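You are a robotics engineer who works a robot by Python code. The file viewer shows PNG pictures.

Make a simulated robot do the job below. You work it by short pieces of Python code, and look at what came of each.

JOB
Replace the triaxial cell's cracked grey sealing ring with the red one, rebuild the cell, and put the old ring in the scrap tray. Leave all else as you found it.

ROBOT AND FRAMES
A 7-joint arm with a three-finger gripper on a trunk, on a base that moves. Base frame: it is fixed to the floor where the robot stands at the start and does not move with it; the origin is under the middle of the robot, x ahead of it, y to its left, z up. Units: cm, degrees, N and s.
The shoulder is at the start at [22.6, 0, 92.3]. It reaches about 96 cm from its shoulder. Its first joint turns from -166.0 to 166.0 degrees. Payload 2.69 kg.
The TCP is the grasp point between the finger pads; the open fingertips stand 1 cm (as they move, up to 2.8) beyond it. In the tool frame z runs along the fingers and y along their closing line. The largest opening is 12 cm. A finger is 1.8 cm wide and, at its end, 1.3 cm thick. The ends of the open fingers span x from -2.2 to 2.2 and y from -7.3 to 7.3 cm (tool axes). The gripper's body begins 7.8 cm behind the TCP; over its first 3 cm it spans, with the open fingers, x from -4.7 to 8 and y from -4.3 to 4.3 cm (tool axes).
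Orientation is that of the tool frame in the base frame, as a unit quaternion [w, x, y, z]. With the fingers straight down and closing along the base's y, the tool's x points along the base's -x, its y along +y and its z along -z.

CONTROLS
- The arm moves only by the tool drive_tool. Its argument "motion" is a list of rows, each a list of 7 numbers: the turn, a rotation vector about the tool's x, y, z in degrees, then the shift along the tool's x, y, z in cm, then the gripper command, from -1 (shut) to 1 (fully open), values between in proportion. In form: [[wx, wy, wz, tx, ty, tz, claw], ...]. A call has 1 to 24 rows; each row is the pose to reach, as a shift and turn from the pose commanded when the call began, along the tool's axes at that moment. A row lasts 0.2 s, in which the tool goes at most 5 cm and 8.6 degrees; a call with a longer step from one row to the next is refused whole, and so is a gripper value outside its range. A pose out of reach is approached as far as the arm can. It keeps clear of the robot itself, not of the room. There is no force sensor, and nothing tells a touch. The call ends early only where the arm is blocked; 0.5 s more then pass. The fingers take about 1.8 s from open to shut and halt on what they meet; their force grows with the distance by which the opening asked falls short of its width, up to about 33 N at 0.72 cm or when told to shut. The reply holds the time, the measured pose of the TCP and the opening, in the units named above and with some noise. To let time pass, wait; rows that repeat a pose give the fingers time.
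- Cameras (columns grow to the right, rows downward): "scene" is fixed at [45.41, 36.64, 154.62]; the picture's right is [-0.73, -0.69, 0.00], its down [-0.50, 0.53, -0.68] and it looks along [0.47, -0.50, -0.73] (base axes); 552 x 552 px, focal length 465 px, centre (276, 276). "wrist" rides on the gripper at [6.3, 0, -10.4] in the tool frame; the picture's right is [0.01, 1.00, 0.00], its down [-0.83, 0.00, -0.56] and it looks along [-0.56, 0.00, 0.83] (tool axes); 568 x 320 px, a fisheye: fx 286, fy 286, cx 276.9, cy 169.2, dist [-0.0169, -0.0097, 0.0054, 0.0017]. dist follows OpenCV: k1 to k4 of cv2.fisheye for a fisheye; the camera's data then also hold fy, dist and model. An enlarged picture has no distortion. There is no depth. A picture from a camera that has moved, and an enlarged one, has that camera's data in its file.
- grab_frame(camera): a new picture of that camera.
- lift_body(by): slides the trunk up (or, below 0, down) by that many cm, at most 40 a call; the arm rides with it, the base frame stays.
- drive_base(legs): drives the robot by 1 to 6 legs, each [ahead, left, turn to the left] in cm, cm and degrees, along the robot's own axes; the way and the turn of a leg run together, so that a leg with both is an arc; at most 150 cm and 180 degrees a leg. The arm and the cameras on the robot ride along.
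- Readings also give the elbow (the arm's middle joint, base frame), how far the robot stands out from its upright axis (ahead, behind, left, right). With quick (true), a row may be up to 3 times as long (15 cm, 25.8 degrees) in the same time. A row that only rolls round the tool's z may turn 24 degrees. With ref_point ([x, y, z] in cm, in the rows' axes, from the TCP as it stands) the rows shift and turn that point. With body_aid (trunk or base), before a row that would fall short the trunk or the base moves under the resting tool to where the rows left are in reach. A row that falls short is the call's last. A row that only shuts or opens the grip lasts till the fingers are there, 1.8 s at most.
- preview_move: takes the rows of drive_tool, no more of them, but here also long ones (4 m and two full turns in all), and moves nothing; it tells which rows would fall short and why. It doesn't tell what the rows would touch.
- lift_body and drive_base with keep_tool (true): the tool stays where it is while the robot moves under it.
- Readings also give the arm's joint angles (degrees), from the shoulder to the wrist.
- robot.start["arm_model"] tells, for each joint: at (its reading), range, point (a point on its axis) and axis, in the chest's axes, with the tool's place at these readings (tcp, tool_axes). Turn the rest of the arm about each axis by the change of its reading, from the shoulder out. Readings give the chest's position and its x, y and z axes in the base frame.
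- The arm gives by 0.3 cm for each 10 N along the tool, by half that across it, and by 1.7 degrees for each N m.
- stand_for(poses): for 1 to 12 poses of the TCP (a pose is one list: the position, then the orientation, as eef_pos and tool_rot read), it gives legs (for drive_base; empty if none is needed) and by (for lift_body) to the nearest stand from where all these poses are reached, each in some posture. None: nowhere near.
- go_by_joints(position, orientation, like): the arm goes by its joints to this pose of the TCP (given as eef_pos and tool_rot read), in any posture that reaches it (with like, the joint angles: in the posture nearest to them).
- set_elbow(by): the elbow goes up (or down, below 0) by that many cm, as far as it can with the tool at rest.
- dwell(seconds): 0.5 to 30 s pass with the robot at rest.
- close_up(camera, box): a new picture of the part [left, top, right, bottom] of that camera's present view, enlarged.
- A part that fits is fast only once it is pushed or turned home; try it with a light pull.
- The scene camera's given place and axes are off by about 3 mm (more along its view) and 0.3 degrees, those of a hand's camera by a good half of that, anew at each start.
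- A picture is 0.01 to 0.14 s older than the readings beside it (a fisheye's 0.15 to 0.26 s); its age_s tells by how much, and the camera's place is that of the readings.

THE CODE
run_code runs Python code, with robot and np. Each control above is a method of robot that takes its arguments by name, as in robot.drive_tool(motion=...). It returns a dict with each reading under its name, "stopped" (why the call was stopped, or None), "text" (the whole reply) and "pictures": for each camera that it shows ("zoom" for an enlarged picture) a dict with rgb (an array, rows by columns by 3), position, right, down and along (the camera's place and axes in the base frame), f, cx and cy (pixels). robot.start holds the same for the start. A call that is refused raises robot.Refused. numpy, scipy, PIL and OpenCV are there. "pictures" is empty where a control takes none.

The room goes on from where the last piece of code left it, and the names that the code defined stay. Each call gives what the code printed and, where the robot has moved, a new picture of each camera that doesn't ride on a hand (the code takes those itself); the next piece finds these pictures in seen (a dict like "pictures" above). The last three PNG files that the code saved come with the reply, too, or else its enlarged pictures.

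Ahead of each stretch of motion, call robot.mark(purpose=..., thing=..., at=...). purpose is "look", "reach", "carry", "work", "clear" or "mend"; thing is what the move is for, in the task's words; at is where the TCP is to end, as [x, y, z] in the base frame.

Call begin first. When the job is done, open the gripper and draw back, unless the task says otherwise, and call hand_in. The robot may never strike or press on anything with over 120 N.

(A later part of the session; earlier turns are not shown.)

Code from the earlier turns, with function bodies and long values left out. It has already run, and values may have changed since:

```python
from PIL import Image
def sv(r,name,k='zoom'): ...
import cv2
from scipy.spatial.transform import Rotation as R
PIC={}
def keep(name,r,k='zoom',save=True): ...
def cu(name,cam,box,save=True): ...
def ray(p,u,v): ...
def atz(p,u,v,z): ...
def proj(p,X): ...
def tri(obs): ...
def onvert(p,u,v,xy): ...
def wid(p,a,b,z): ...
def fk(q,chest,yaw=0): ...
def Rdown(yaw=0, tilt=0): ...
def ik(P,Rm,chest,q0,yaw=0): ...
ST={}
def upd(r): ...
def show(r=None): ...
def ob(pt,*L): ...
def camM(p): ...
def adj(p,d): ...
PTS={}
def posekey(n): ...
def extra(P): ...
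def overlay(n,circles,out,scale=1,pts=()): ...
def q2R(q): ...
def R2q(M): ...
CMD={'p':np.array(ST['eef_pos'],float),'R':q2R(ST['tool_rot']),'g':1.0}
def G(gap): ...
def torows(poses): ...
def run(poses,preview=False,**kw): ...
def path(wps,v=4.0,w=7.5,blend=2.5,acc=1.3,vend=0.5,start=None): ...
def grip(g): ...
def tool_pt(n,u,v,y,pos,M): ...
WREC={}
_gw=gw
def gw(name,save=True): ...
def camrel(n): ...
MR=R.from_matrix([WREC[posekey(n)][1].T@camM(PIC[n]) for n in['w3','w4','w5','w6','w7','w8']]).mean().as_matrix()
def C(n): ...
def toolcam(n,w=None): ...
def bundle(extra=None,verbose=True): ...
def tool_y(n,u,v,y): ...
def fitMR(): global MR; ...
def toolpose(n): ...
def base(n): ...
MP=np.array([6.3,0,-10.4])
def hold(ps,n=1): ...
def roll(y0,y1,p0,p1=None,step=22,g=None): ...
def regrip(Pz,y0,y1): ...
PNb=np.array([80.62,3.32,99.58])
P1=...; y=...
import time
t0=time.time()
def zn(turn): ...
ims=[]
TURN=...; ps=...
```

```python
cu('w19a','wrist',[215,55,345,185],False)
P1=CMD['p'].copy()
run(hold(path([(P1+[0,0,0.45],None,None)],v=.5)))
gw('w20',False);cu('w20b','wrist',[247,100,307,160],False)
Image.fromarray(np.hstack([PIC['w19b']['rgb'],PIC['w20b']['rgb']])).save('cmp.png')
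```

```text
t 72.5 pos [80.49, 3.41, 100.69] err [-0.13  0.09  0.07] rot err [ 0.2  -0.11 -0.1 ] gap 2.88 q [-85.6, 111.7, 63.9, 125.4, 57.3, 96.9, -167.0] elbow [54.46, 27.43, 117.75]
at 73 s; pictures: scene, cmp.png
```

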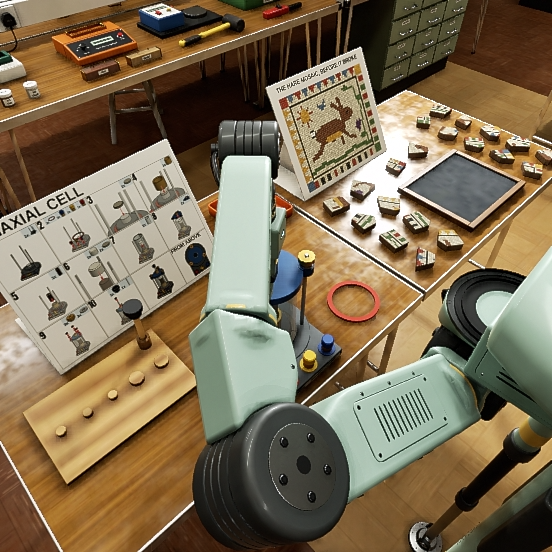

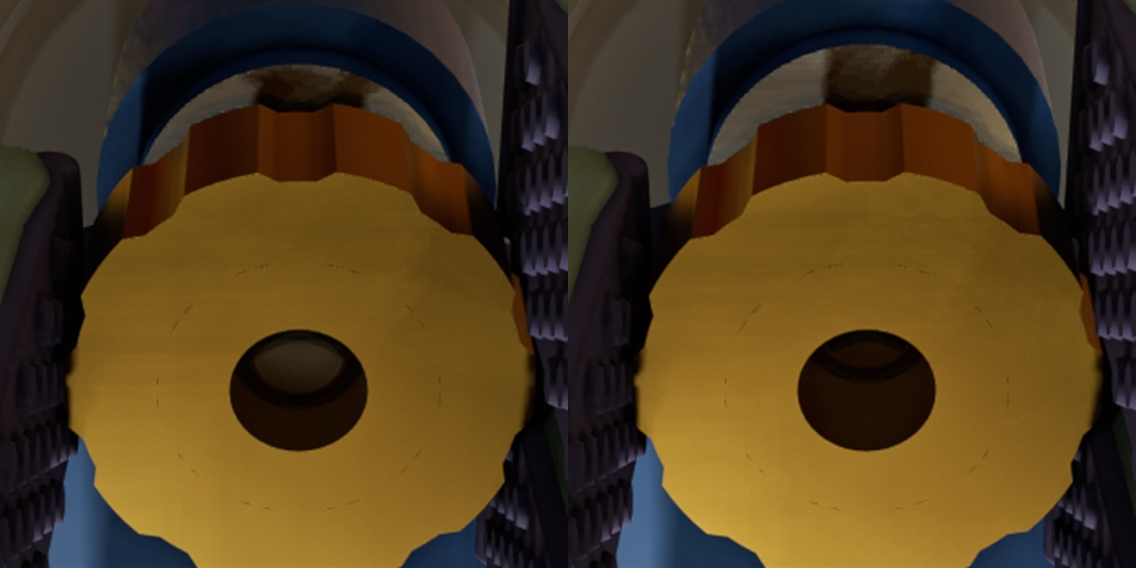

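```python
robot.mark(purpose='carry',thing='left nut to the board',at=[89.5,20,80])
run(hold(path([([80.62,3.32,104.2],None,None)],v=2)))
gw('w21');cu('w21a','wrist',[235,50,325,140]);cu('s21','scene',[222,250,312,340])
```

```text
t 73.6 pos [80.46, 3.28, 104.26] err [-0.16 -0.04  0.06] rot err [ 0.26 -0.02 -0.1 ] gap 2.88 q [-84.4, 112.7, 59.6, 121.5, 54.3, 101.4, -167.0] elbow [54.79, 26.59, 118.64]
at 74 s; pictures: scene, w21.png, w21a.png, s21.png
```

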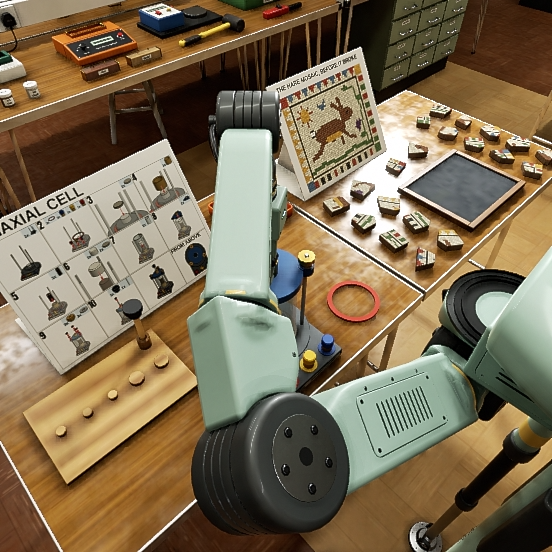

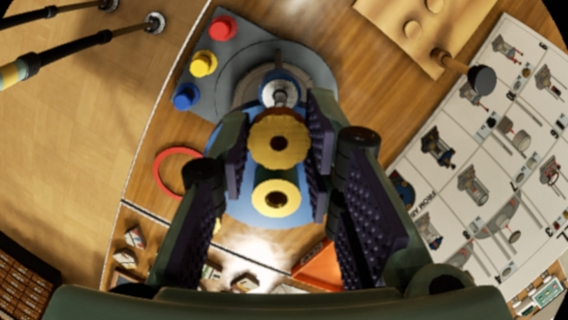

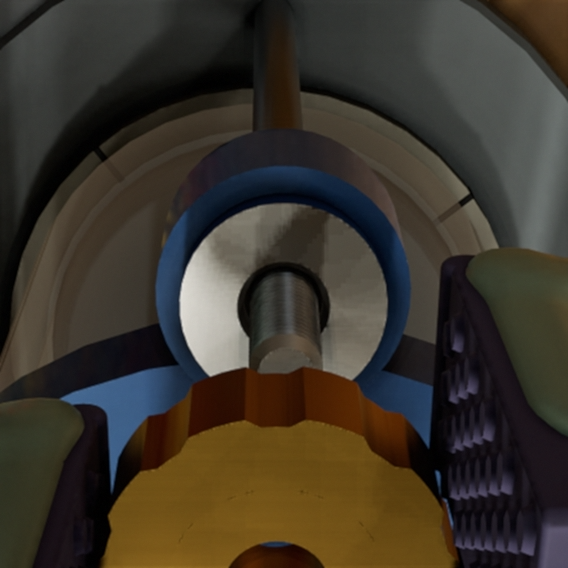

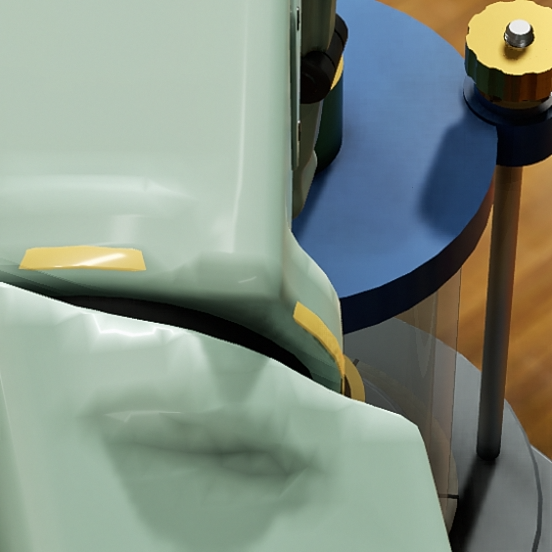

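```python
W=C('w21a');tp=atz(W,286,373,98.27);print('tip',tp)
for n,uv in [('washer',(284,304.5)),('ear',(283,289))]: print(n,onvert(W,*uv,tp[:2]))
print(wid(W,(180,305),(388,305),96.1),wid(W,(238,308),(330,308),96.1),wid(W,(157,289),(410,289),95.8))
T=toolcam('w20b')
for z in (1.4,1.5,1.6): print(z,atz(T,298,390,z),wid(T,(68,385),(533,385),z))
print(toolpose('w21')[0])
cu('w21b','wrist',[160,0,260,120]);cu('w21c','wrist',[340,0,500,160])
```

```text
tip [80.78  3.29 98.27]
washer (array([80.78,  3.3 , 96.13]), np.float64(0.0027680246036877877))
ear (array([80.78,  3.29, 95.58]), np.float64(0.003015922422726064))
2.4145209907946157 1.0690716692746978 2.9678188988852745
1.4 [-0.19  0.07  1.4 ] 2.9528076060745145
1.5 [-0.25  0.07  1.5 ] 2.9776957267785717
1.6 [-0.3   0.07  1.6 ] 3.0025838474826285
[ 80.55   3.27 104.22]
at 74 s; pictures: w21b.png, w21c.png
```

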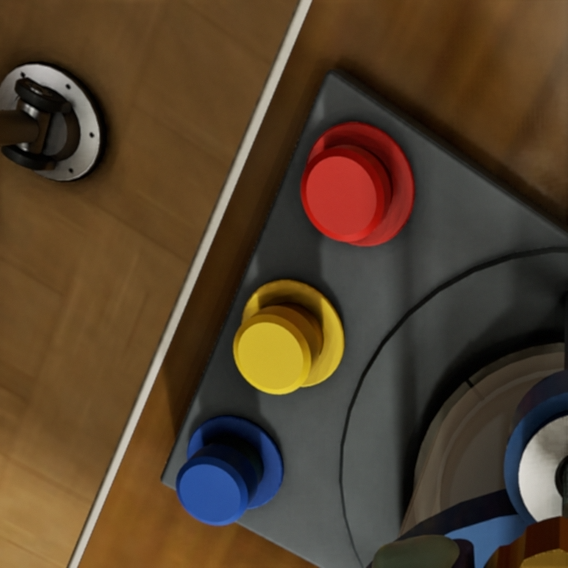

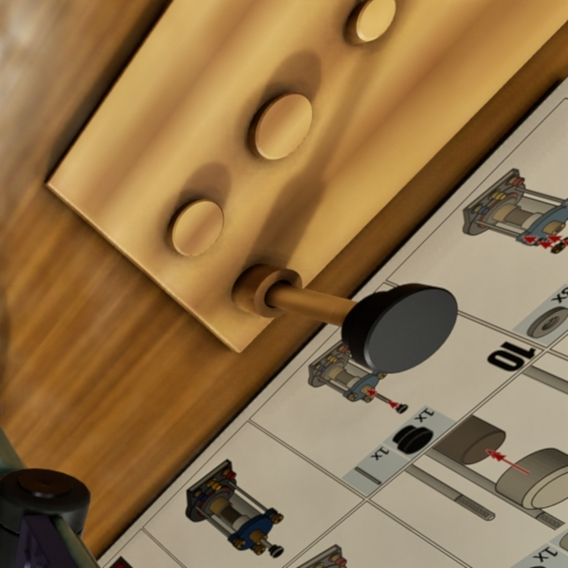

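```python
ob('red','w21b',340,194);ob('yel','w21b',270,354);ob('blue','w21b',210,493);ob('cPore','w21b',162,482);ob('cCell','w21b',330,71)
ob('peg5','w21c',199,228);ob('peg4','w21c',283,127);ob('bdNR','w21c',50,185);ob('bdFR','w21c',241,350);ob('tipL','w21a',286,373)
fitMR();bundle(extra,False)
for n in ['tipL','tipR','tipF','bdNR','bdNL','bdFR','peg3','peg5','sock','crackA']: print(n,PTS[n])
def ypath(wps,y0,v=4.0,rstep=22,**kw):
    """like path, with tool-down yaw given as an unwrapped number; wps: (pos,yaw,grip[,vmax])"""
    k=7.5/rstep
    ps=path([(w[0],Rdown(w[1]*k/3),*w[2:]) for w in wps],v=v,w=2.5,start=(CMD['p'],Rdown(y0*k/3),CMD['g']),**kw)
    out=[]
    for p,M,g in ps:
        a=np.degrees(np.arctan2(-M[1,0],-M[0,0]));out.append((p,Rdown(a*3/k),g))
    return out
NS=[np.array([89.6,19.5,79.85]),np.array([89.8,25.0,79.85]),np.array([90.1,30.5,79.85])]
ps=ypath([([86,16,103],215,None),([89.6,19.5,92],110,None),(NS[0]+[0,0,4],90,None),(NS[0],90,None,1.5)],300,blend=3)
print(len(ps),run(ps,preview=True)['text'])
```

```text
scene [ 0.25 -0.04 -0.26 -0.27  0.18 -0.26] wrist [-0.06  0.05  0.   -0.11 -0.02  0.  ] cost 27.729434205584027
tipL [80.74  3.26 98.28]
tipR [80.33 -8.84 98.27]
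tipF [91.01 -3.14 98.27]
bdNR [85.95 13.52 76.75]
bdNL [87.26 40.3  76.75]
bdFR [102.65  12.68  76.91]
peg3 [95.03 26.52 77.69]
peg5 [94.39 16.02 77.85]
sock [100.11  15.7   79.62]
crackA [78.74 -0.83 79.05]
16 would fall short: row 10, 11, 12, 13, 14, 15, 16 (row 10: the arm would meet the robot's body; short by 1.1 cm and 142.0 degrees; another posture of the arm reaches the last pose; with body_aid the robot looks for a place from which the rows are in reach)
at 74 s; pictures: scene
```

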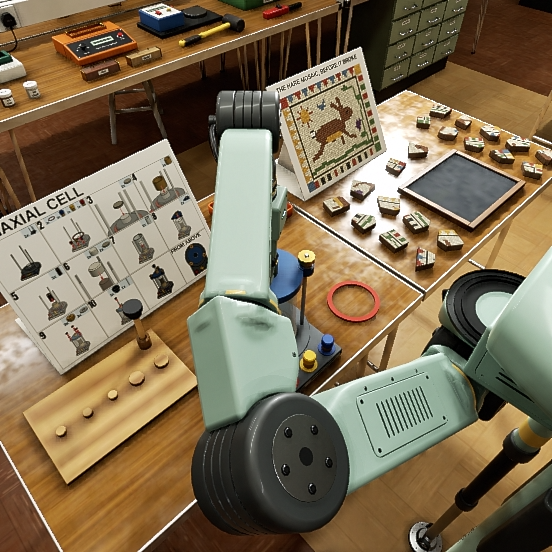

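```python
def torows(poses):
    rows=[];prev=np.zeros(3)
    for p,M,g in poses:
        w=np.degrees(R.from_matrix(CMD['R'].T@M).as_rotvec());t=CMD['R'].T@(np.array(p)-CMD['p'])
        a=np.linalg.norm(w)
        if a>1e-6:
            w2=w*(a-360)/a
            if np.linalg.norm(w2-prev)<np.linalg.norm(w-prev): w=w2
        prev=w
        rows.append([float(v) for v in (*w,*t,g)])
    return rows
print(np.array(torows(ps)))
print(len(ps),run(ps,preview=True)['text'])
```

```text
[[  0.     0.     5.94   0.58   0.77   0.08  -0.67]
 [  0.     0.    18.47   1.8    2.39   0.26  -0.67]
 [  0.     0.    37.47   3.65   4.85   0.53  -0.67]
 [  0.     0.    58.6    5.72   7.58   0.83  -0.67]
 [  0.     0.    79.73   7.61  10.16   1.3   -0.67]
 [  0.     0.   100.85   8.48  11.73   2.86  -0.67]
 [  0.     0.   121.98   8.72  12.71   5.07  -0.67]
 [  0.     0.   143.11   8.97  13.69   7.29  -0.67]
 [  0.     0.   164.24   9.22  14.67   9.5   -0.67]
 [  0.     0.   185.37   9.44  15.55  11.88  -0.67]
 [  0.     0.   197.36   9.52  15.87  15.2   -0.67]
 [  0.     0.   205.23   9.52  15.87  18.4   -0.67]
 [  0.     0.   210.     9.52  15.87  20.41  -0.67]
 [  0.     0.   210.     9.52  15.87  21.85  -0.67]
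 [  0.     0.   210.     9.52  15.87  23.29  -0.67]
 [  0.     0.   210.     9.52  15.87  24.35  -0.67]]
16 every row is in reach
at 74 s; pictures: scene
```

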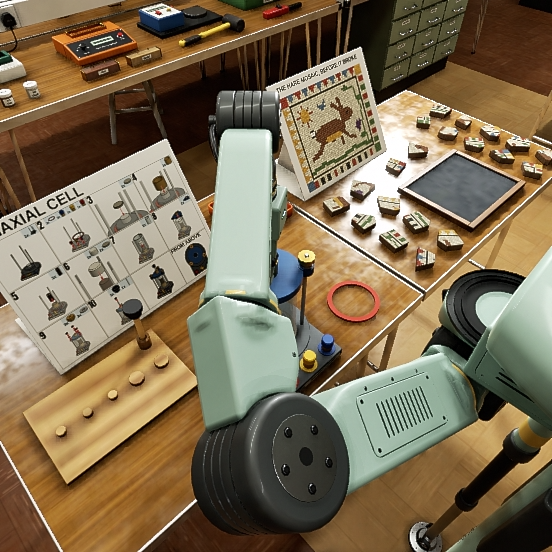

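```python
run(hold(ps))
gw('w22');cu('w22a','wrist',[215,75,345,205])
```

```text
Traceback (most recent call last):
  File "code44", line 2, in <module>
    run(hold(ps))
    ~~~^^^^^^^^^^
  File "code17", line 22, in run
    r=upd(robot.drive_tool(motion=torows(ch),**kw))
          ~~~~~~~~~~~~~~~~^^^^^^^^^^^^^^^^^^^^^^^^
Refused: row 2 steps farther than a row can; nothing moved
at 74 s; pictures: scene
```

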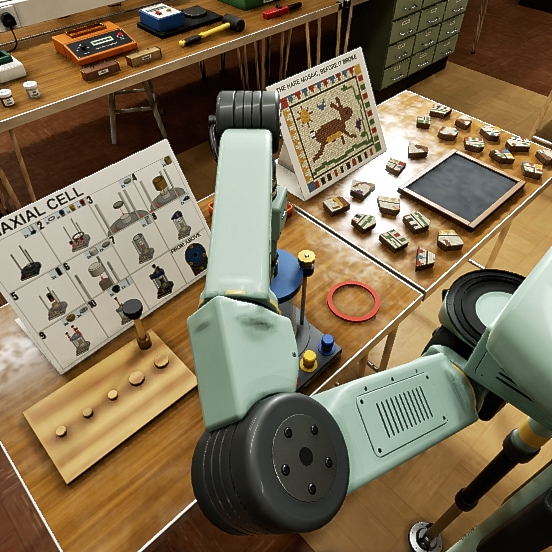

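```python
print('piston knob',atz(C('s9'),199,222,88.6),tri([(C('s9'),199,222),(C('w21c'),411,330)]))
def ypath(wps,y0,y1,ytail=0,**kw):
    """path with the tool down; the yaw runs evenly from y0 to y1 (unwrapped), ending ytail rows before the end"""
    need=int(np.ceil(abs(y1-y0)/8.4))+ytail;sc=1.0
    while True:
        v=kw.get('v',4.0)*sc
        ps=path([(w[0],None,w[1],min(w[2],v) if len(w)>2 else v) for w in wps],**{**kw,'v':v})
        if len(ps)>=need: break
        sc*=0.97
    n=len(ps)-ytail
    return [(p,Rdown(y0+(y1-y0)*min(1,(i+1)/n)),g) for i,(p,M,g) in enumerate(ps)]
NS=[np.array([89.6,24.0,79.88]),np.array([89.8,30.0,79.88]),np.array([90.1,36.0,79.88])]
ps=ypath([([85.5,15,103],None),(NS[0]+[0,0,12],None),(NS[0]+[0,0,2],None),(NS[0],None,1.0)],300,115,ytail=1,blend=4)
print(len(ps),run(ps,preview=True)['text'])
run(hold(ps))
gw('w22');cu('w22a','wrist',[215,75,345,205])
```

```text
piston knob [100.58  15.46  88.6 ] (array([100.03,  15.66,  89.2 ]), [0.03571113724690325, 0.03571113724688789])
24 every row is in reach
t 79.1 pos [89.45, 24.13, 80.12] err [-0.15  0.13  0.24] rot err [0.16 0.04 0.32] gap 2.88 q [-86.8, 89.2, 88.7, 102.5, 90.6, 91.5, 48.9] elbow [53.92, 30.53, 102.91]
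at 79 s; pictures: scene, w22.png, w22a.png
```

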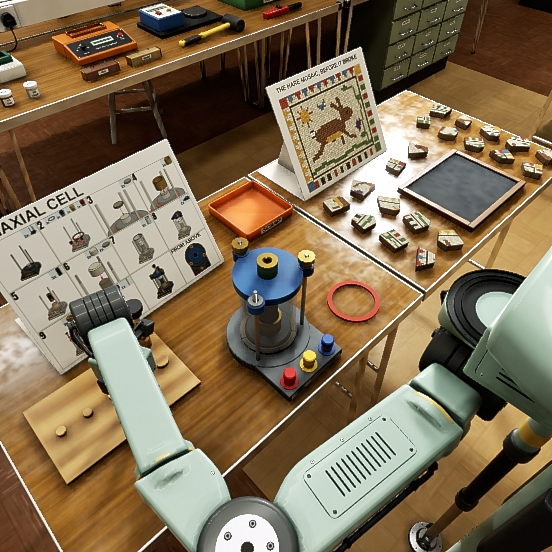

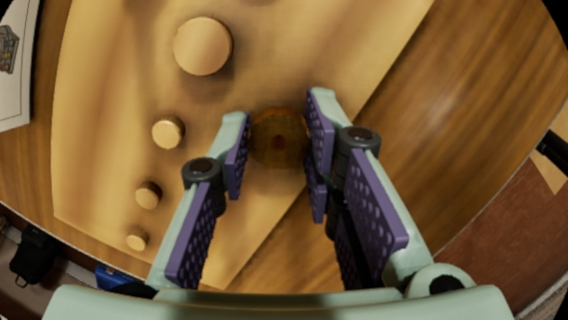

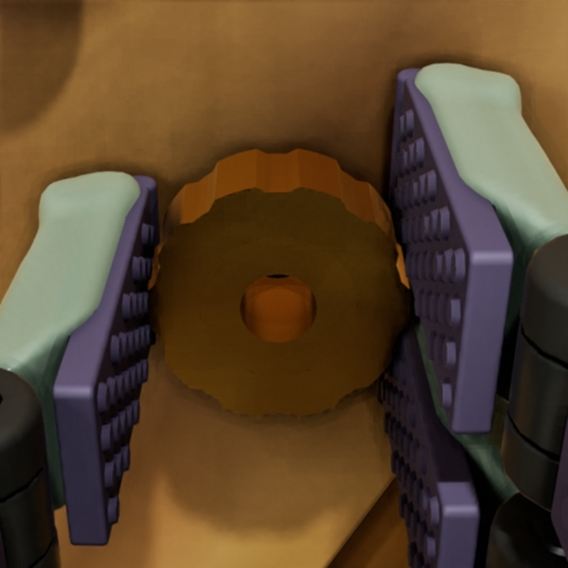

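```python
cu('s22top','scene',[222,220,322,320],False)
NS[0]=CMD['p'].copy();NS[0][2]=80.05
robot.mark(purpose='clear',thing='left nut',at=[89.6,24,85])
run([(NS[0],Rdown(115),G(4.6))])
NF=PTS['tipF'].copy()
robot.mark(purpose='reach',thing='far nut',at=[float(NF[0]),float(NF[1]),99.25])
ps=ypath([(NS[0]+[0,0,3],None)],115,115,v=2)[:-1]
ps=ypath([(NS[0]+[0,0,14],None),([90.3,10,104],None),([NF[0]-.08,NF[1]+.03,103.5],None),([NF[0]-.08,NF[1]+.03,100.6],None,1.5)],115,-42,ytail=2,blend=4)
print(len(ps),run(ps,preview=True)['text'])
run(hold(ps))
gw('w23');cu('w23a','wrist',[215,65,345,195]);Image.fromarray(PIC['s22top']['rgb']).save('s22top.png')
```

```text
t 79.9 pos [89.54, 24.14, 80.18] err [-0.06  0.14  0.13] rot err [0.16 0.04 0.32] gap 4.56 q [-86.8, 89.3, 88.6, 102.5, 90.5, 91.6, 48.9] elbow [53.92, 30.53, 102.91]
21 every row is in reach
t 84.5 pos [90.97, -3.13, 100.42] err [ 0.04 -0.02 -0.18] rot err [ 0.47 -0.06 -0.09] gap 4.56 q [-59.9, 103.5, 67.2, 109.4, 69.3, 106.4, 166.6] elbow [68.7, 23.09, 113.03]
at 85 s; pictures: scene, w23.png, w23a.png, s22top.png
```

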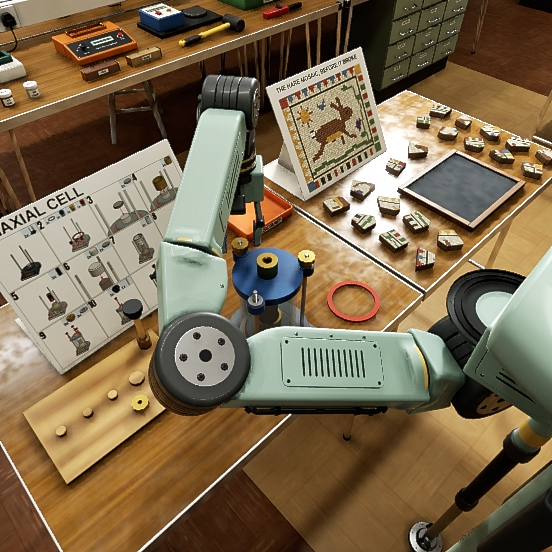

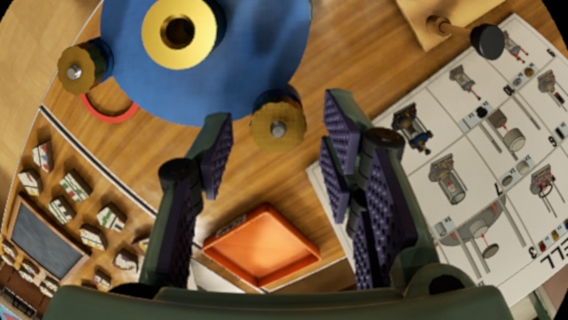

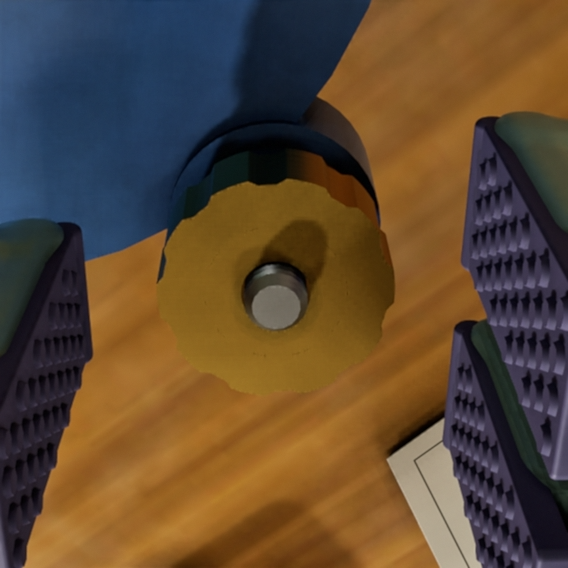

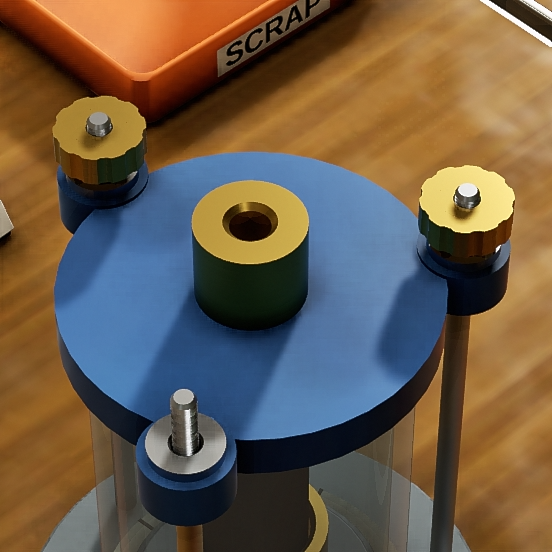

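```python
T=toolcam('w23a');tz=toolpose('w23')[0][2]
print(tz,atz(T,276,307,tz-98.27),atz(T,276,296,tz-97.86),wid(T,(157,288),(395,288),tz-97.86),wid(T,(243,296),(310,296),tz-97.86))
print(atz(C('w23a'),276,307,98.27))
cu('s23','scene',[95,360,185,450])
```

```text
100.52842766772355 [-0.08  0.04  2.26] [-0.13  0.04  2.67] 2.9308060456368974 0.828535755626222
[91.03 -3.18 98.27]
at 85 s; pictures: s23.png
```

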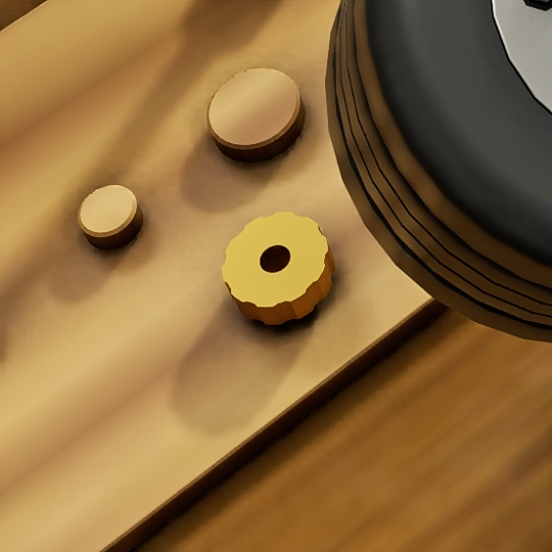

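```python
def unscrew(xy,ya,yb,n,y_now,first=True,turn=0,last_pull=0.32):
    ims=[]
    for k in range(n):
        Pz=np.array([*xy,99.25+0.125*turn/360])
        if k==0 and first:
            ps=[((CMD['p']+Pz)/2,Rdown((y_now+ya)/2),G(4.2)),(Pz,Rdown(ya),G(4.0)),(Pz,Rdown(ya),G(2.0))];r=run(ps)
        else: r=regrip(Pz,yb,ya)
        if r.get('bad'): return turn,r
        dz=0.12+(last_pull if k==n-1 else 0.03)
        ps=roll(ya,yb,Pz,Pz+[0,0,dz],step=23.5)
        r=run(hold(ps) if k==n-1 else ps);turn+=yb-ya
        gw('wu',False);ims.append(cv2.resize(cu('wub','wrist',[247,105,307,165],False)['rgb'],(380,380)))
        if r.get('bad'): break
    Image.fromarray(np.hstack(ims)).save('cmp.png')
    return turn,r
XF=np.array([90.98,-3.15])
robot.mark(purpose='work',thing='far nut: unscrew',at=[90.98,-3.15,99.9])
print(run(roll(-42,299,CMD['p'],step=23.5),preview=True)['text'])
TF,r=unscrew(XF,-44,299,5,-42);print(TF)
```

```text
every row is in reach
t 86.5 pos [90.8, -3.1, 99.25] err [-0.18  0.05  0.  ] rot err [ 0.47 -0.07  0.31] gap 2.88 q [-60.0, 102.2, 68.2, 110.6, 70.5, 105.7, 167.9] elbow [68.81, 23.31, 111.9]
t 90.2 pos [90.9, -3.21, 99.26] err [-0.08 -0.06 -0.14] rot err [-0.16 -0.04  0.33] gap 2.86 q [-64.6, 115.8, 76.4, 110.3, 61.3, 92.6, -169.0] elbow [65.06, 22.25, 119.41]
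t 95.3 pos [90.91, -3.15, 99.34] err [-0.07  0.   -0.03] rot err [0.   0.   0.06] gap 2.87 q [-60.9, 104.3, 69.4, 110.3, 68.8, 103.6, 169.1] elbow [68.05, 23.07, 113.27]
t 98.9 pos [90.84, -3.01, 99.4] err [-0.14  0.14 -0.12] rot err [0.   0.   0.23] gap 2.87 q [-64.9, 116.4, 76.8, 110.4, 60.8, 92.2, -168.6] elbow [64.99, 21.92, 119.8]
t 104.5 pos [90.83, -3.01, 99.51] err [-0.15  0.14  0.02] rot err [ 0.13 -0.3   0.31] gap 2.87 q [-59.9, 101.9, 67.7, 110.4, 70.7, 106.1, 168.1] elbow [68.79, 23.38, 111.71]
t 108.1 pos [90.9, -3.1, 99.66] err [-0.08  0.05  0.02] rot err [ 0.26 -0.02  0.33] gap 2.87 q [-64.5, 115.9, 76.2, 110.2, 61.3, 93.1, -169.2] elbow [65.16, 22.06, 119.36]
t 113.6 pos [90.85, -3.13, 99.65] err [-0.13  0.02  0.04] rot err [ 0.    0.   -0.05] gap 2.87 q [-60.8, 104.1, 68.8, 110.3, 69.0, 104.1, 169.0] elbow [68.16, 23.32, 113.05]
t 117.2 pos [90.87, -3.07, 99.78] err [-0.11  0.08  0.02] rot err [0.12 0.2  0.33] gap 2.87 q [-64.6, 116.5, 76.4, 109.9, 60.5, 92.9, -168.6] elbow [65.05, 22.1, 119.96]
t 123.1 pos [90.91, -3.08, 99.75] err [-0.07  0.07  0.02] rot err [ 0.28 -0.24  0.06] gap 2.87 q [-60.9, 104.8, 69.0, 110.2, 68.7, 103.7, 169.2] elbow [68.34, 22.86, 113.31]
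t 126.8 pos [90.74, -3.07, 100.21] err [-0.24  0.08  0.04] rot err [ 0.1  -0.06  0.23] gap 2.85 q [-64.2, 114.9, 74.8, 109.6, 61.6, 94.8, -169.3] elbow [65.78, 22.65, 119.17]
1715
at 127 s; pictures: scene, cmp.png
```

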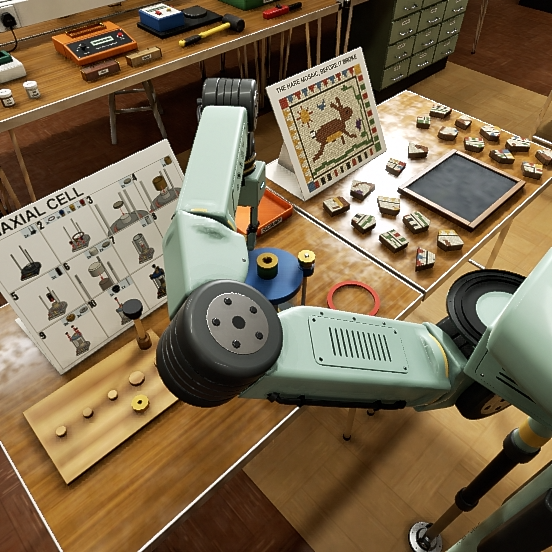

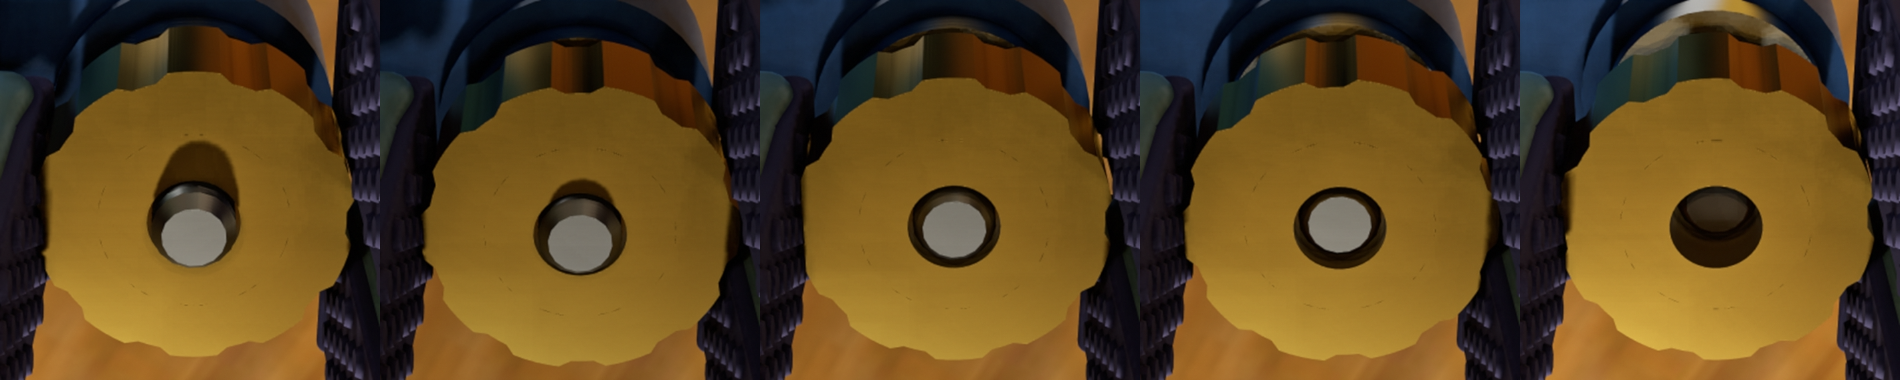

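```python
robot.mark(purpose='carry',thing='far nut to the board',at=[89.8,30,79.95])
NS[1][2]=79.95
run(path([([*XF,102.2],None,None)],v=1.5,vend=.8))
ps=ypath([([*XF,104],None),([90.3,16,103],None),(NS[1]+[0,0,11],None),(NS[1]+[0,0,2],None),(NS[1],None,1.0)],299,120,ytail=1,blend=4)
print(len(ps),run(ps,preview=True)['text'])
r=run(hold(ps))
gw('w24',False);cu('w24a','wrist',[215,75,345,205])
assert not r.get('bad')
robot.mark(purpose='clear',thing='far nut',at=[89.8,30,85])
run([(NS[1],Rdown(120),G(4.6))])
NR=PTS['tipR'].copy()
robot.mark(purpose='reach',thing='right nut',at=[float(NR[0]),float(NR[1]),99.25])
ps=ypath([(NS[1]+[0,0,12],None),([86,13,104],None),([NR[0]-.05,NR[1]+.02,104],None),([NR[0]-.05,NR[1]+.02,100.6],None,1.5)],120,-58,ytail=1,blend=4)
print(len(ps),run(ps,preview=True)['text'])
run(hold(ps))
gw('w25');cu('w25a','wrist',[215,65,345,195])
```

```text
t 127.7 pos [90.88, -3.09, 102.16] err [-0.1   0.06 -0.04] rot err [0.16 0.04 0.07] gap 2.85 q [-64.0, 116.2, 73.4, 107.6, 59.9, 96.5, -168.4] elbow [65.36, 21.58, 119.42]
23 every row is in reach
t 132.8 pos [89.44, 30.03, 79.98] err [-0.36  0.03  0.03] rot err [ 0.1  -0.06  0.1 ] gap 2.85 q [-87.7, 90.1, 89.4, 94.0, 90.0, 90.5, 53.4] elbow [53.66, 30.53, 102.91]
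t 133.5 pos [89.64, 30.07, 79.85] err [-0.16  0.07 -0.1 ] rot err [ 0.1  -0.06  0.1 ] gap 4.55 q [-87.7, 90.0, 89.4, 94.1, 90.1, 90.4, 53.4] elbow [53.66, 30.53, 102.91]
23 every row is in reach
t 138.5 pos [80.14, -8.92, 100.52] err [-0.14 -0.1  -0.08] rot err [ 0.14 -0.21  0.1 ] gap 4.55 q [-60.8, 103.6, 59.2, 127.4, 59.9, 104.7, 163.4] elbow [68.05, 23.48, 113.42]
at 139 s; pictures: scene, w24a.png, w25.png, w25a.png
```

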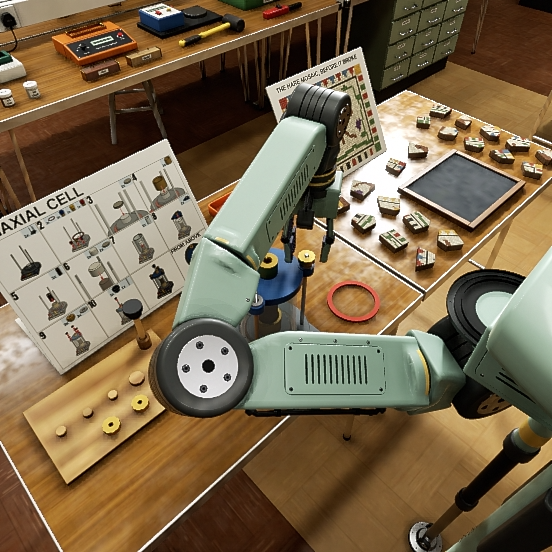

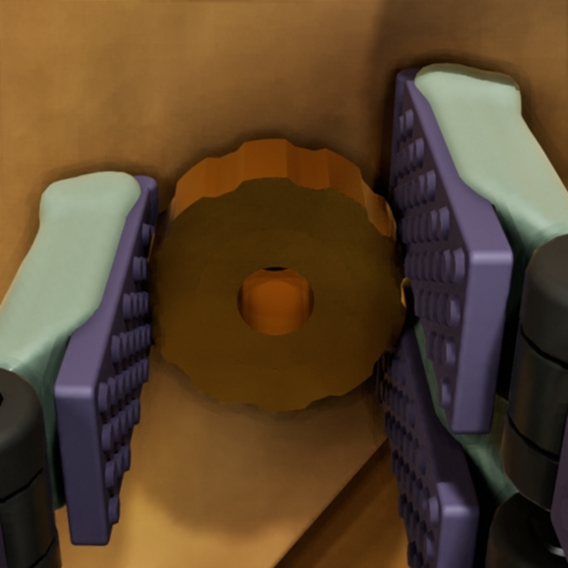

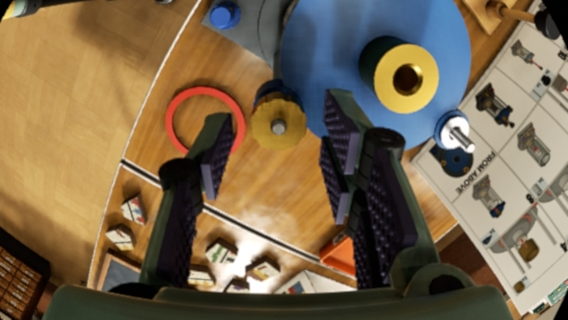

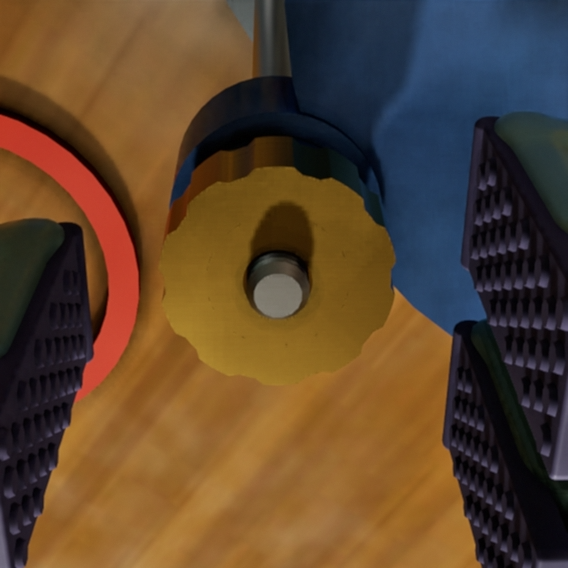

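```python
BIAS=np.array([-0.12,0.04,0.0])
def toolpose(n):
    k=posekey(n);P,M,Pr,Mr=WREC[k][:4];Mc=camM(PIC[n])@MR.T
    if len(WREC[k])>5: P=P+WREC[k][5]
    Mb=R.from_matrix([M,Mr,Mc]).mean([.1,.45,.45]).as_matrix()
    return .4*P+.35*Pr+.25*(np.array(PIC[n]['position'])-Mb@(MP+[0,-.1,0])),Mb
for n in ['w21','w22','w23','w24','w25']: WREC[posekey(n)]=(*WREC[posekey(n)][:5],BIAS)
def gw(name,save=True):
    p=_gw(name,save);WREC[posekey(name)]=(CMD['p'].copy(),CMD['R'].copy(),np.array(ST['eef_pos']),q2R(ST['tool_rot']),ST['finger_gap'],BIAS.copy())
    return p
T=toolcam('w25a');tz=toolpose('w25')[0][2]
d=atz(T,278,296,tz-98.27);print(d)
XR=(CMD['p']+CMD['R']@np.array([d[0],d[1]-.04,0]))[:2];print(XR)
robot.mark(purpose='work',thing='right nut: unscrew',at=[float(XR[0]),float(XR[1]),99.9])
print(run(roll(-58,281,CMD['p'],step=23.5),preview=True)['text'])
TR,r=unscrew(XR,-62,281,5,-58);print(TR)
```

```text
[0.05 0.06 2.3 ]
[80.28 -8.77]
every row is in reach
t 140.2 pos [79.95, -8.66, 99.34] err [-0.33  0.11  0.09] rot err [ 0.08 -0.31 -0.01] gap 2.91 q [-60.8, 101.5, 60.2, 128.9, 61.9, 104.7, 167.0] elbow [68.24, 23.46, 112.1]
t 143.8 pos [80.28, -8.81, 99.44] err [ 0.   -0.04  0.04] rot err [ 0.09 -0.07  0.2 ] gap 2.86 q [-68.2, 115.6, 65.5, 128.7, 55.3, 91.1, -168.0] elbow [63.37, 23.29, 119.87]
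t 149.3 pos [80.15, -8.82, 99.29] err [-0.13 -0.05 -0.08] rot err [0.   0.   0.15] gap 2.86 q [-60.1, 100.4, 59.9, 128.8, 62.2, 105.7, 166.2] elbow [68.49, 23.52, 111.44]
t 153.0 pos [80.09, -8.81, 99.38] err [-0.19 -0.04 -0.14] rot err [ 0.09 -0.07  0.03] gap 2.86 q [-68.2, 115.7, 65.1, 128.4, 55.0, 91.7, -167.7] elbow [63.39, 23.05, 120.09]
t 157.9 pos [80.12, -8.84, 99.41] err [-0.16 -0.07 -0.08] rot err [ 0.12 -0.47 -0.01] gap 2.86 q [-59.8, 100.5, 59.2, 128.6, 62.1, 106.3, 166.2] elbow [68.7, 23.52, 111.27]
t 161.6 pos [80.23, -8.85, 99.48] err [-0.05 -0.08 -0.16] rot err [-0.07 -0.09  0.12] gap 2.86 q [-67.6, 114.4, 64.7, 128.3, 55.5, 92.7, -168.6] elbow [63.78, 23.17, 119.3]
t 166.8 pos [80.1, -8.75, 99.6] err [-0.18  0.02 -0.01] rot err [ 0.02 -0.41  0.25] gap 2.86 q [-61.3, 102.7, 60.2, 128.6, 61.0, 104.0, 167.3] elbow [67.9, 23.67, 112.86]
t 170.4 pos [80.13, -8.66, 99.64] err [-0.15  0.11 -0.12] rot err [ 0.25 -0.06  0.2 ] gap 2.86 q [-68.6, 116.5, 65.1, 128.3, 54.5, 91.3, -167.5] elbow [62.99, 22.94, 120.51]
t 175.9 pos [80.19, -8.75, 99.71] err [-0.09  0.02 -0.02] rot err [ 0.12 -0.47 -0.01] gap 2.86 q [-59.6, 100.0, 58.9, 128.5, 62.2, 106.8, 165.9] elbow [68.83, 23.28, 111.41]
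t 179.5 pos [80.22, -8.7, 100.06] err [-0.06  0.07 -0.11] rot err [ 0.34 -0.13  0.03] gap 2.86 q [-68.1, 116.2, 64.8, 127.8, 54.4, 92.1, -167.5] elbow [63.15, 22.85, 120.33]
1715
at 180 s; pictures: scene, cmp.png
```

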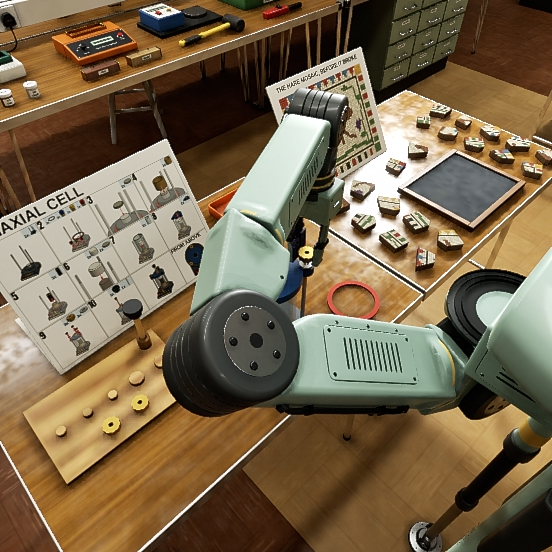

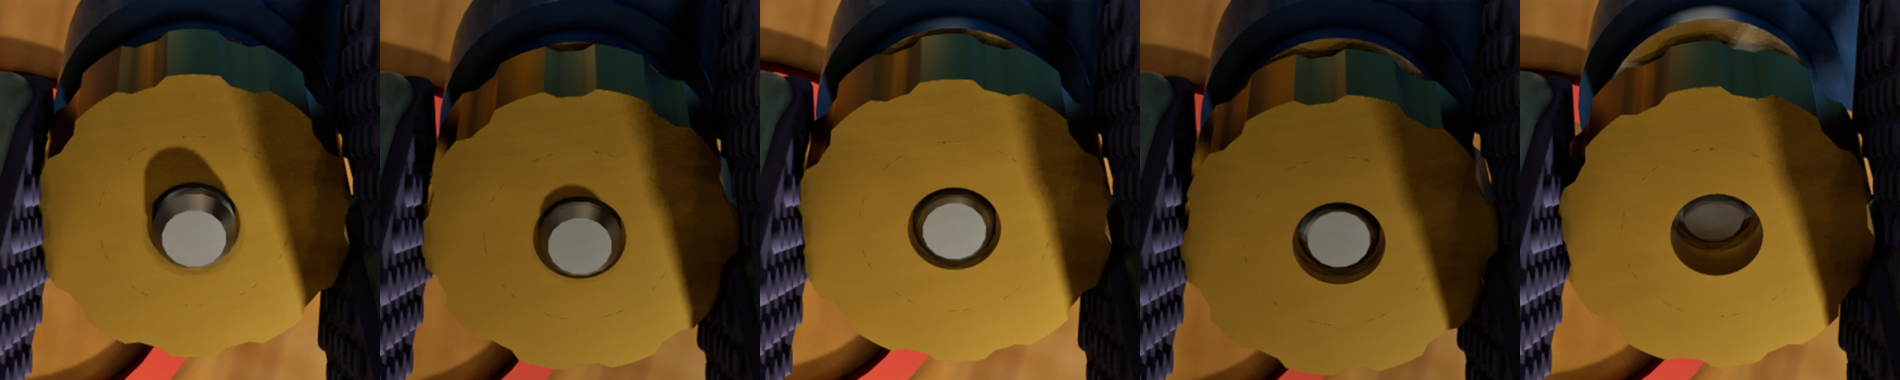

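```python
robot.mark(purpose='carry',thing='right nut to the board',at=[90.1,36,79.95])
r=run(hold(path([([*XR,100.7],None,None)],v=.6)))
assert r['eef_pos'][2]>100.45
NS[2][2]=79.95
ps=ypath([([*XR,104.5],None),([86,14,103.5],None),(NS[2]+[-.5,-3,13],None),(NS[2]+[0,0,8],None),(NS[2]+[0,0,2],None),(NS[2],None,1.0)],281,120,ytail=1,blend=3,v=4.5)
print(len(ps),run(ps,preview=True)['text'])
r=run(hold(ps) if len(ps)<24 else ps)
gw('w26',False);cu('w26a','wrist',[215,75,345,205],False)
assert not r.get('bad')
cu('s26top','scene',[222,220,322,320],False)
robot.mark(purpose='clear',thing='right nut',at=[90.1,36,85])
run([(NS[2],Rdown(120),G(4.6))])
ax=((PTS['tipR']+PTS['tipL']+PTS['tipF'])/3)[:2];print(ax)
robot.mark(purpose='reach',thing='lid',at=[84.03,-2.9,98.7])
ps=ypath([(NS[2]+[0,0,12],None),([86.5,14,104.5],None),([84.05,-2.9,105],G(5.6)),([84.05,-2.9,102.5],None,1.5)],120,0,ytail=1,blend=4)
print(len(ps),run(ps,preview=True)['text'])
run(hold(ps))
gw('w27');cu('w27a','wrist',[215,55,345,185]);Image.fromarray(PIC['s26top']['rgb']).save('s26top.png')
```

```text
t 180.1 pos [80.24, -8.79, 100.49] err [-0.04 -0.02 -0.21] rot err [ 0.25 -0.06 -0.13] gap 2.86 q [-68.2, 116.5, 64.0, 127.3, 53.8, 92.6, -167.1] elbow [63.0, 22.87, 120.66]
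21 every row is in reach
t 184.6 pos [89.95, 36.05, 79.97] err [-0.15  0.05  0.02] rot err [0.21 0.14 0.1 ] gap 2.86 q [-86.4, 90.8, 90.3, 83.0, 89.4, 89.9, 63.2] elbow [54.16, 30.63, 103.75]
t 185.4 pos [89.94, 36.05, 79.99] err [-0.16  0.05  0.04] rot err [0.16 0.04 0.1 ] gap 4.55 q [-86.4, 90.8, 90.3, 83.0, 89.4, 89.8, 63.1] elbow [54.16, 30.63, 103.75]
[84.03 -2.91]
18 every row is in reach
t 189.8 pos [83.81, -3.01, 102.31] err [-0.24 -0.11 -0.19] rot err [ 0.11 -0.11  0.  ] gap 5.55 q [-69.1, 107.9, 62.1, 120.0, 60.0, 103.4, 120.9] elbow [63.35, 25.12, 115.54]
at 190 s; pictures: scene, w27.png, w27a.png, s26top.png
```

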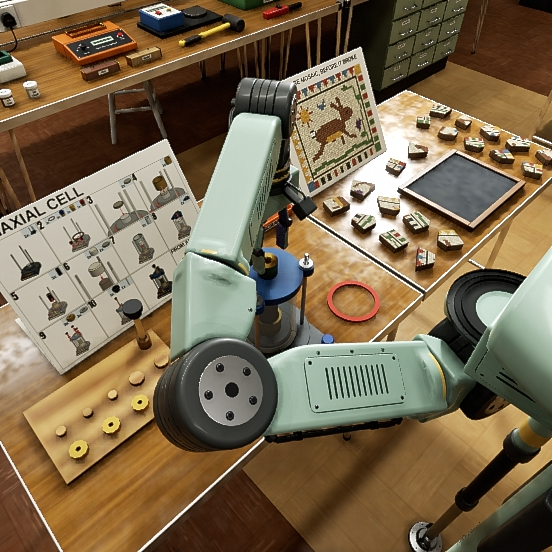

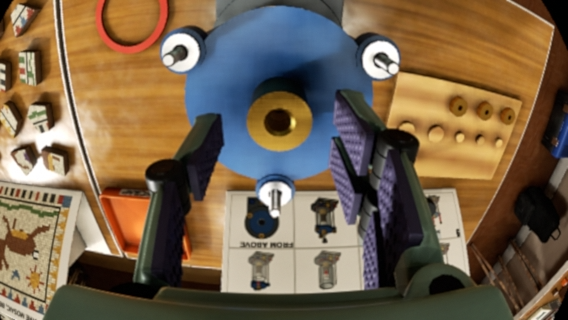

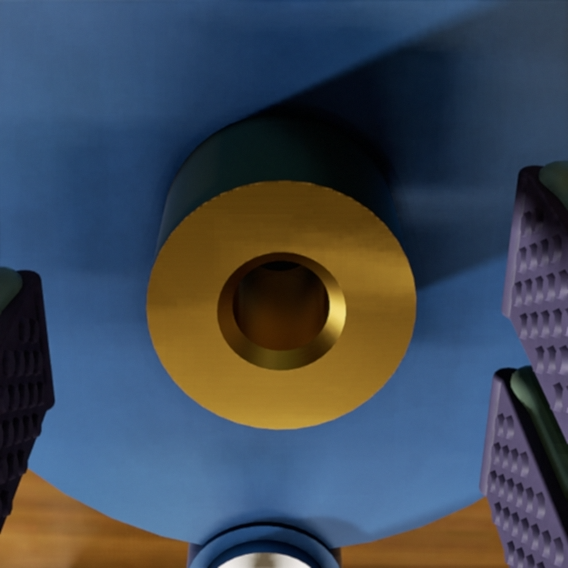

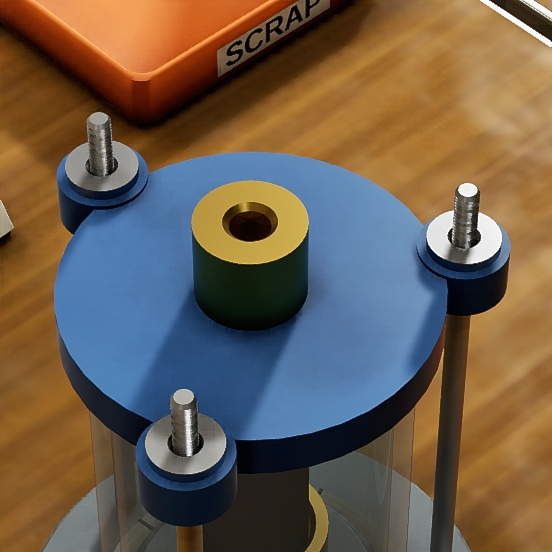

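```python
T=toolcam('w27a');tz=toolpose('w27')[0][2]
d=atz(T,282,311,tz-98.62);print(d,wid(T,(147,305),(416,305),tz-98.62))
XL=(CMD['p']+CMD['R']@np.array([d[0],d[1]-.04,0]))[:2];print(XL)
PL=np.array([*XL,98.75])
run(path([(PL,None,G(4.8))],v=1.8)+[(PL,CMD['R'],G(2.6))])
gw('w28',False);cu('w28a','wrist',[215,85,345,215],False);cu('w28R','wrist',[125,25,215,115],False);cu('w28L','wrist',[345,30,435,120],False);cu('w28F','wrist',[235,190,315,270],False)
robot.mark(purpose='work',thing='lid: lift off the rods',at=[float(XL[0]),float(XL[1]),104.5])
run(hold(path([(PL+[0,0,0.6],None,None)],v=.4)))
gw('w29');cu('w29R','wrist',[125,25,215,115],False);cu('w29L','wrist',[345,30,435,120],False);cu('w29F','wrist',[235,190,315,270],False)
Image.fromarray(np.vstack([np.hstack([cv2.resize(PIC[f'w{i}{s}']['rgb'],(420,420)) for s in 'RFL']) for i in (28,29)])).save('cmp.png')
cu('s29top','scene',[222,220,322,320])
```

```text
[-0.23  0.12  3.78] 3.5806900095698353
[84.28 -2.82]
t 191.7 pos [84.16, -2.92, 98.65] err [-0.12 -0.1  -0.1 ] rot err [ 0.    0.   -0.11] gap 3.56 q [-69.6, 105.9, 66.3, 122.7, 63.5, 100.2, 120.9] elbow [63.31, 25.75, 114.25]
t 192.5 pos [84.23, -2.83, 99.04] err [-0.05 -0.01 -0.31] rot err [0.11 0.   0.  ] gap 3.56 q [-69.7, 106.1, 65.9, 122.5, 63.1, 100.5, 121.0] elbow [63.65, 25.74, 114.75]
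at 193 s; pictures: scene, w29.png, cmp.png, s29top.png
```

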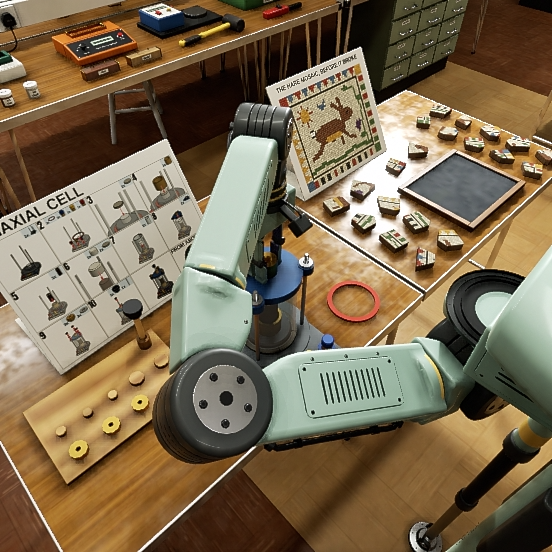

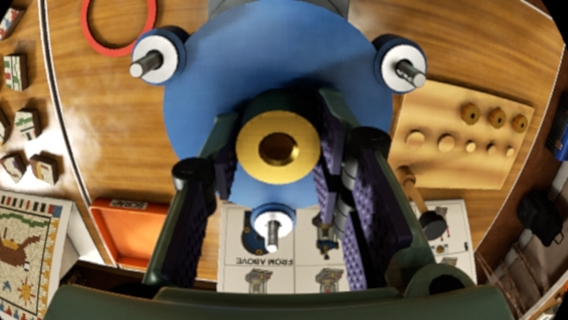

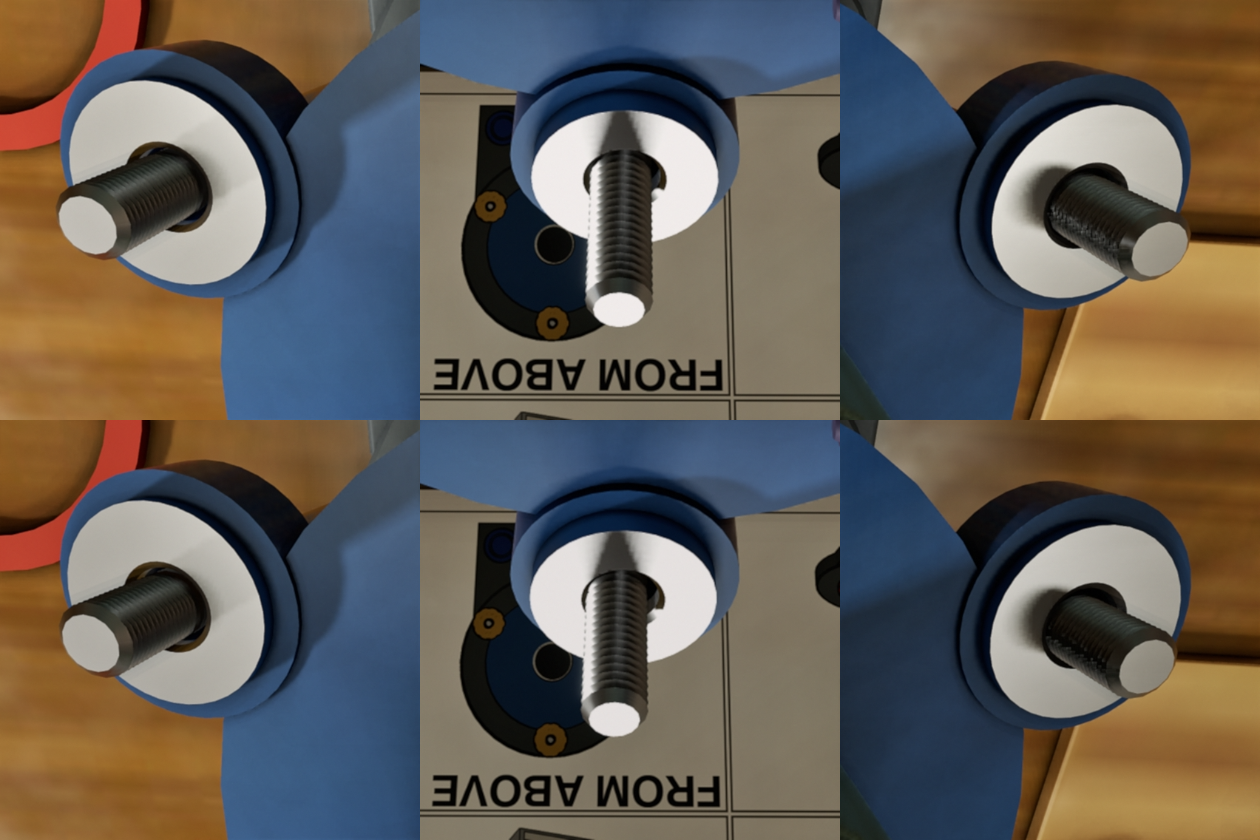

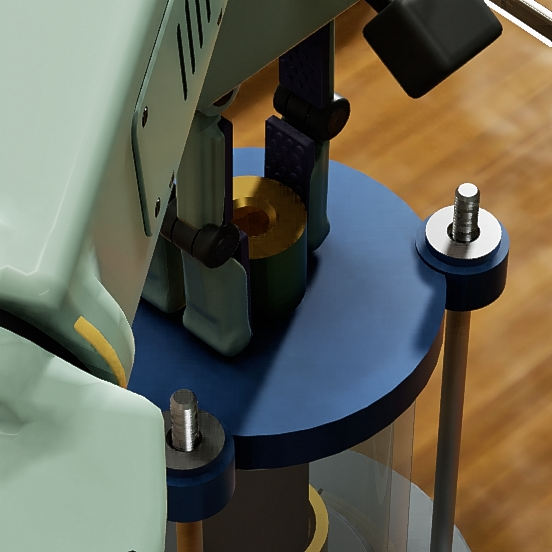

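```python
PL[1]-=0.05
run(hold(path([(PL+[0,0,1.2],None,None),(PL+[0,0,7.0],None,None)],v=1.2,blend=.3)))
def ears(i):
    cu(f'w{i}R','wrist',[125,25,215,115],False);cu(f'w{i}L','wrist',[345,30,435,120],False);cu(f'w{i}F','wrist',[235,190,315,270],False)
    Image.fromarray(np.hstack([PIC[f'w{i}{s}']['rgb'] for s in 'RFL'])).save('cmp.png')
gw('w30');ears(30)
cu('s30','scene',[215,190,335,310])
```

```text
t 194.1 pos [84.14, -2.88, 105.65] err [-0.14 -0.01 -0.1 ] rot err [0.11 0.   0.  ] gap 3.56 q [-68.2, 110.5, 59.4, 115.4, 57.2, 106.3, 122.2] elbow [63.39, 24.43, 117.35]
at 194 s; pictures: scene, w30.png, cmp.png, s30.png
```

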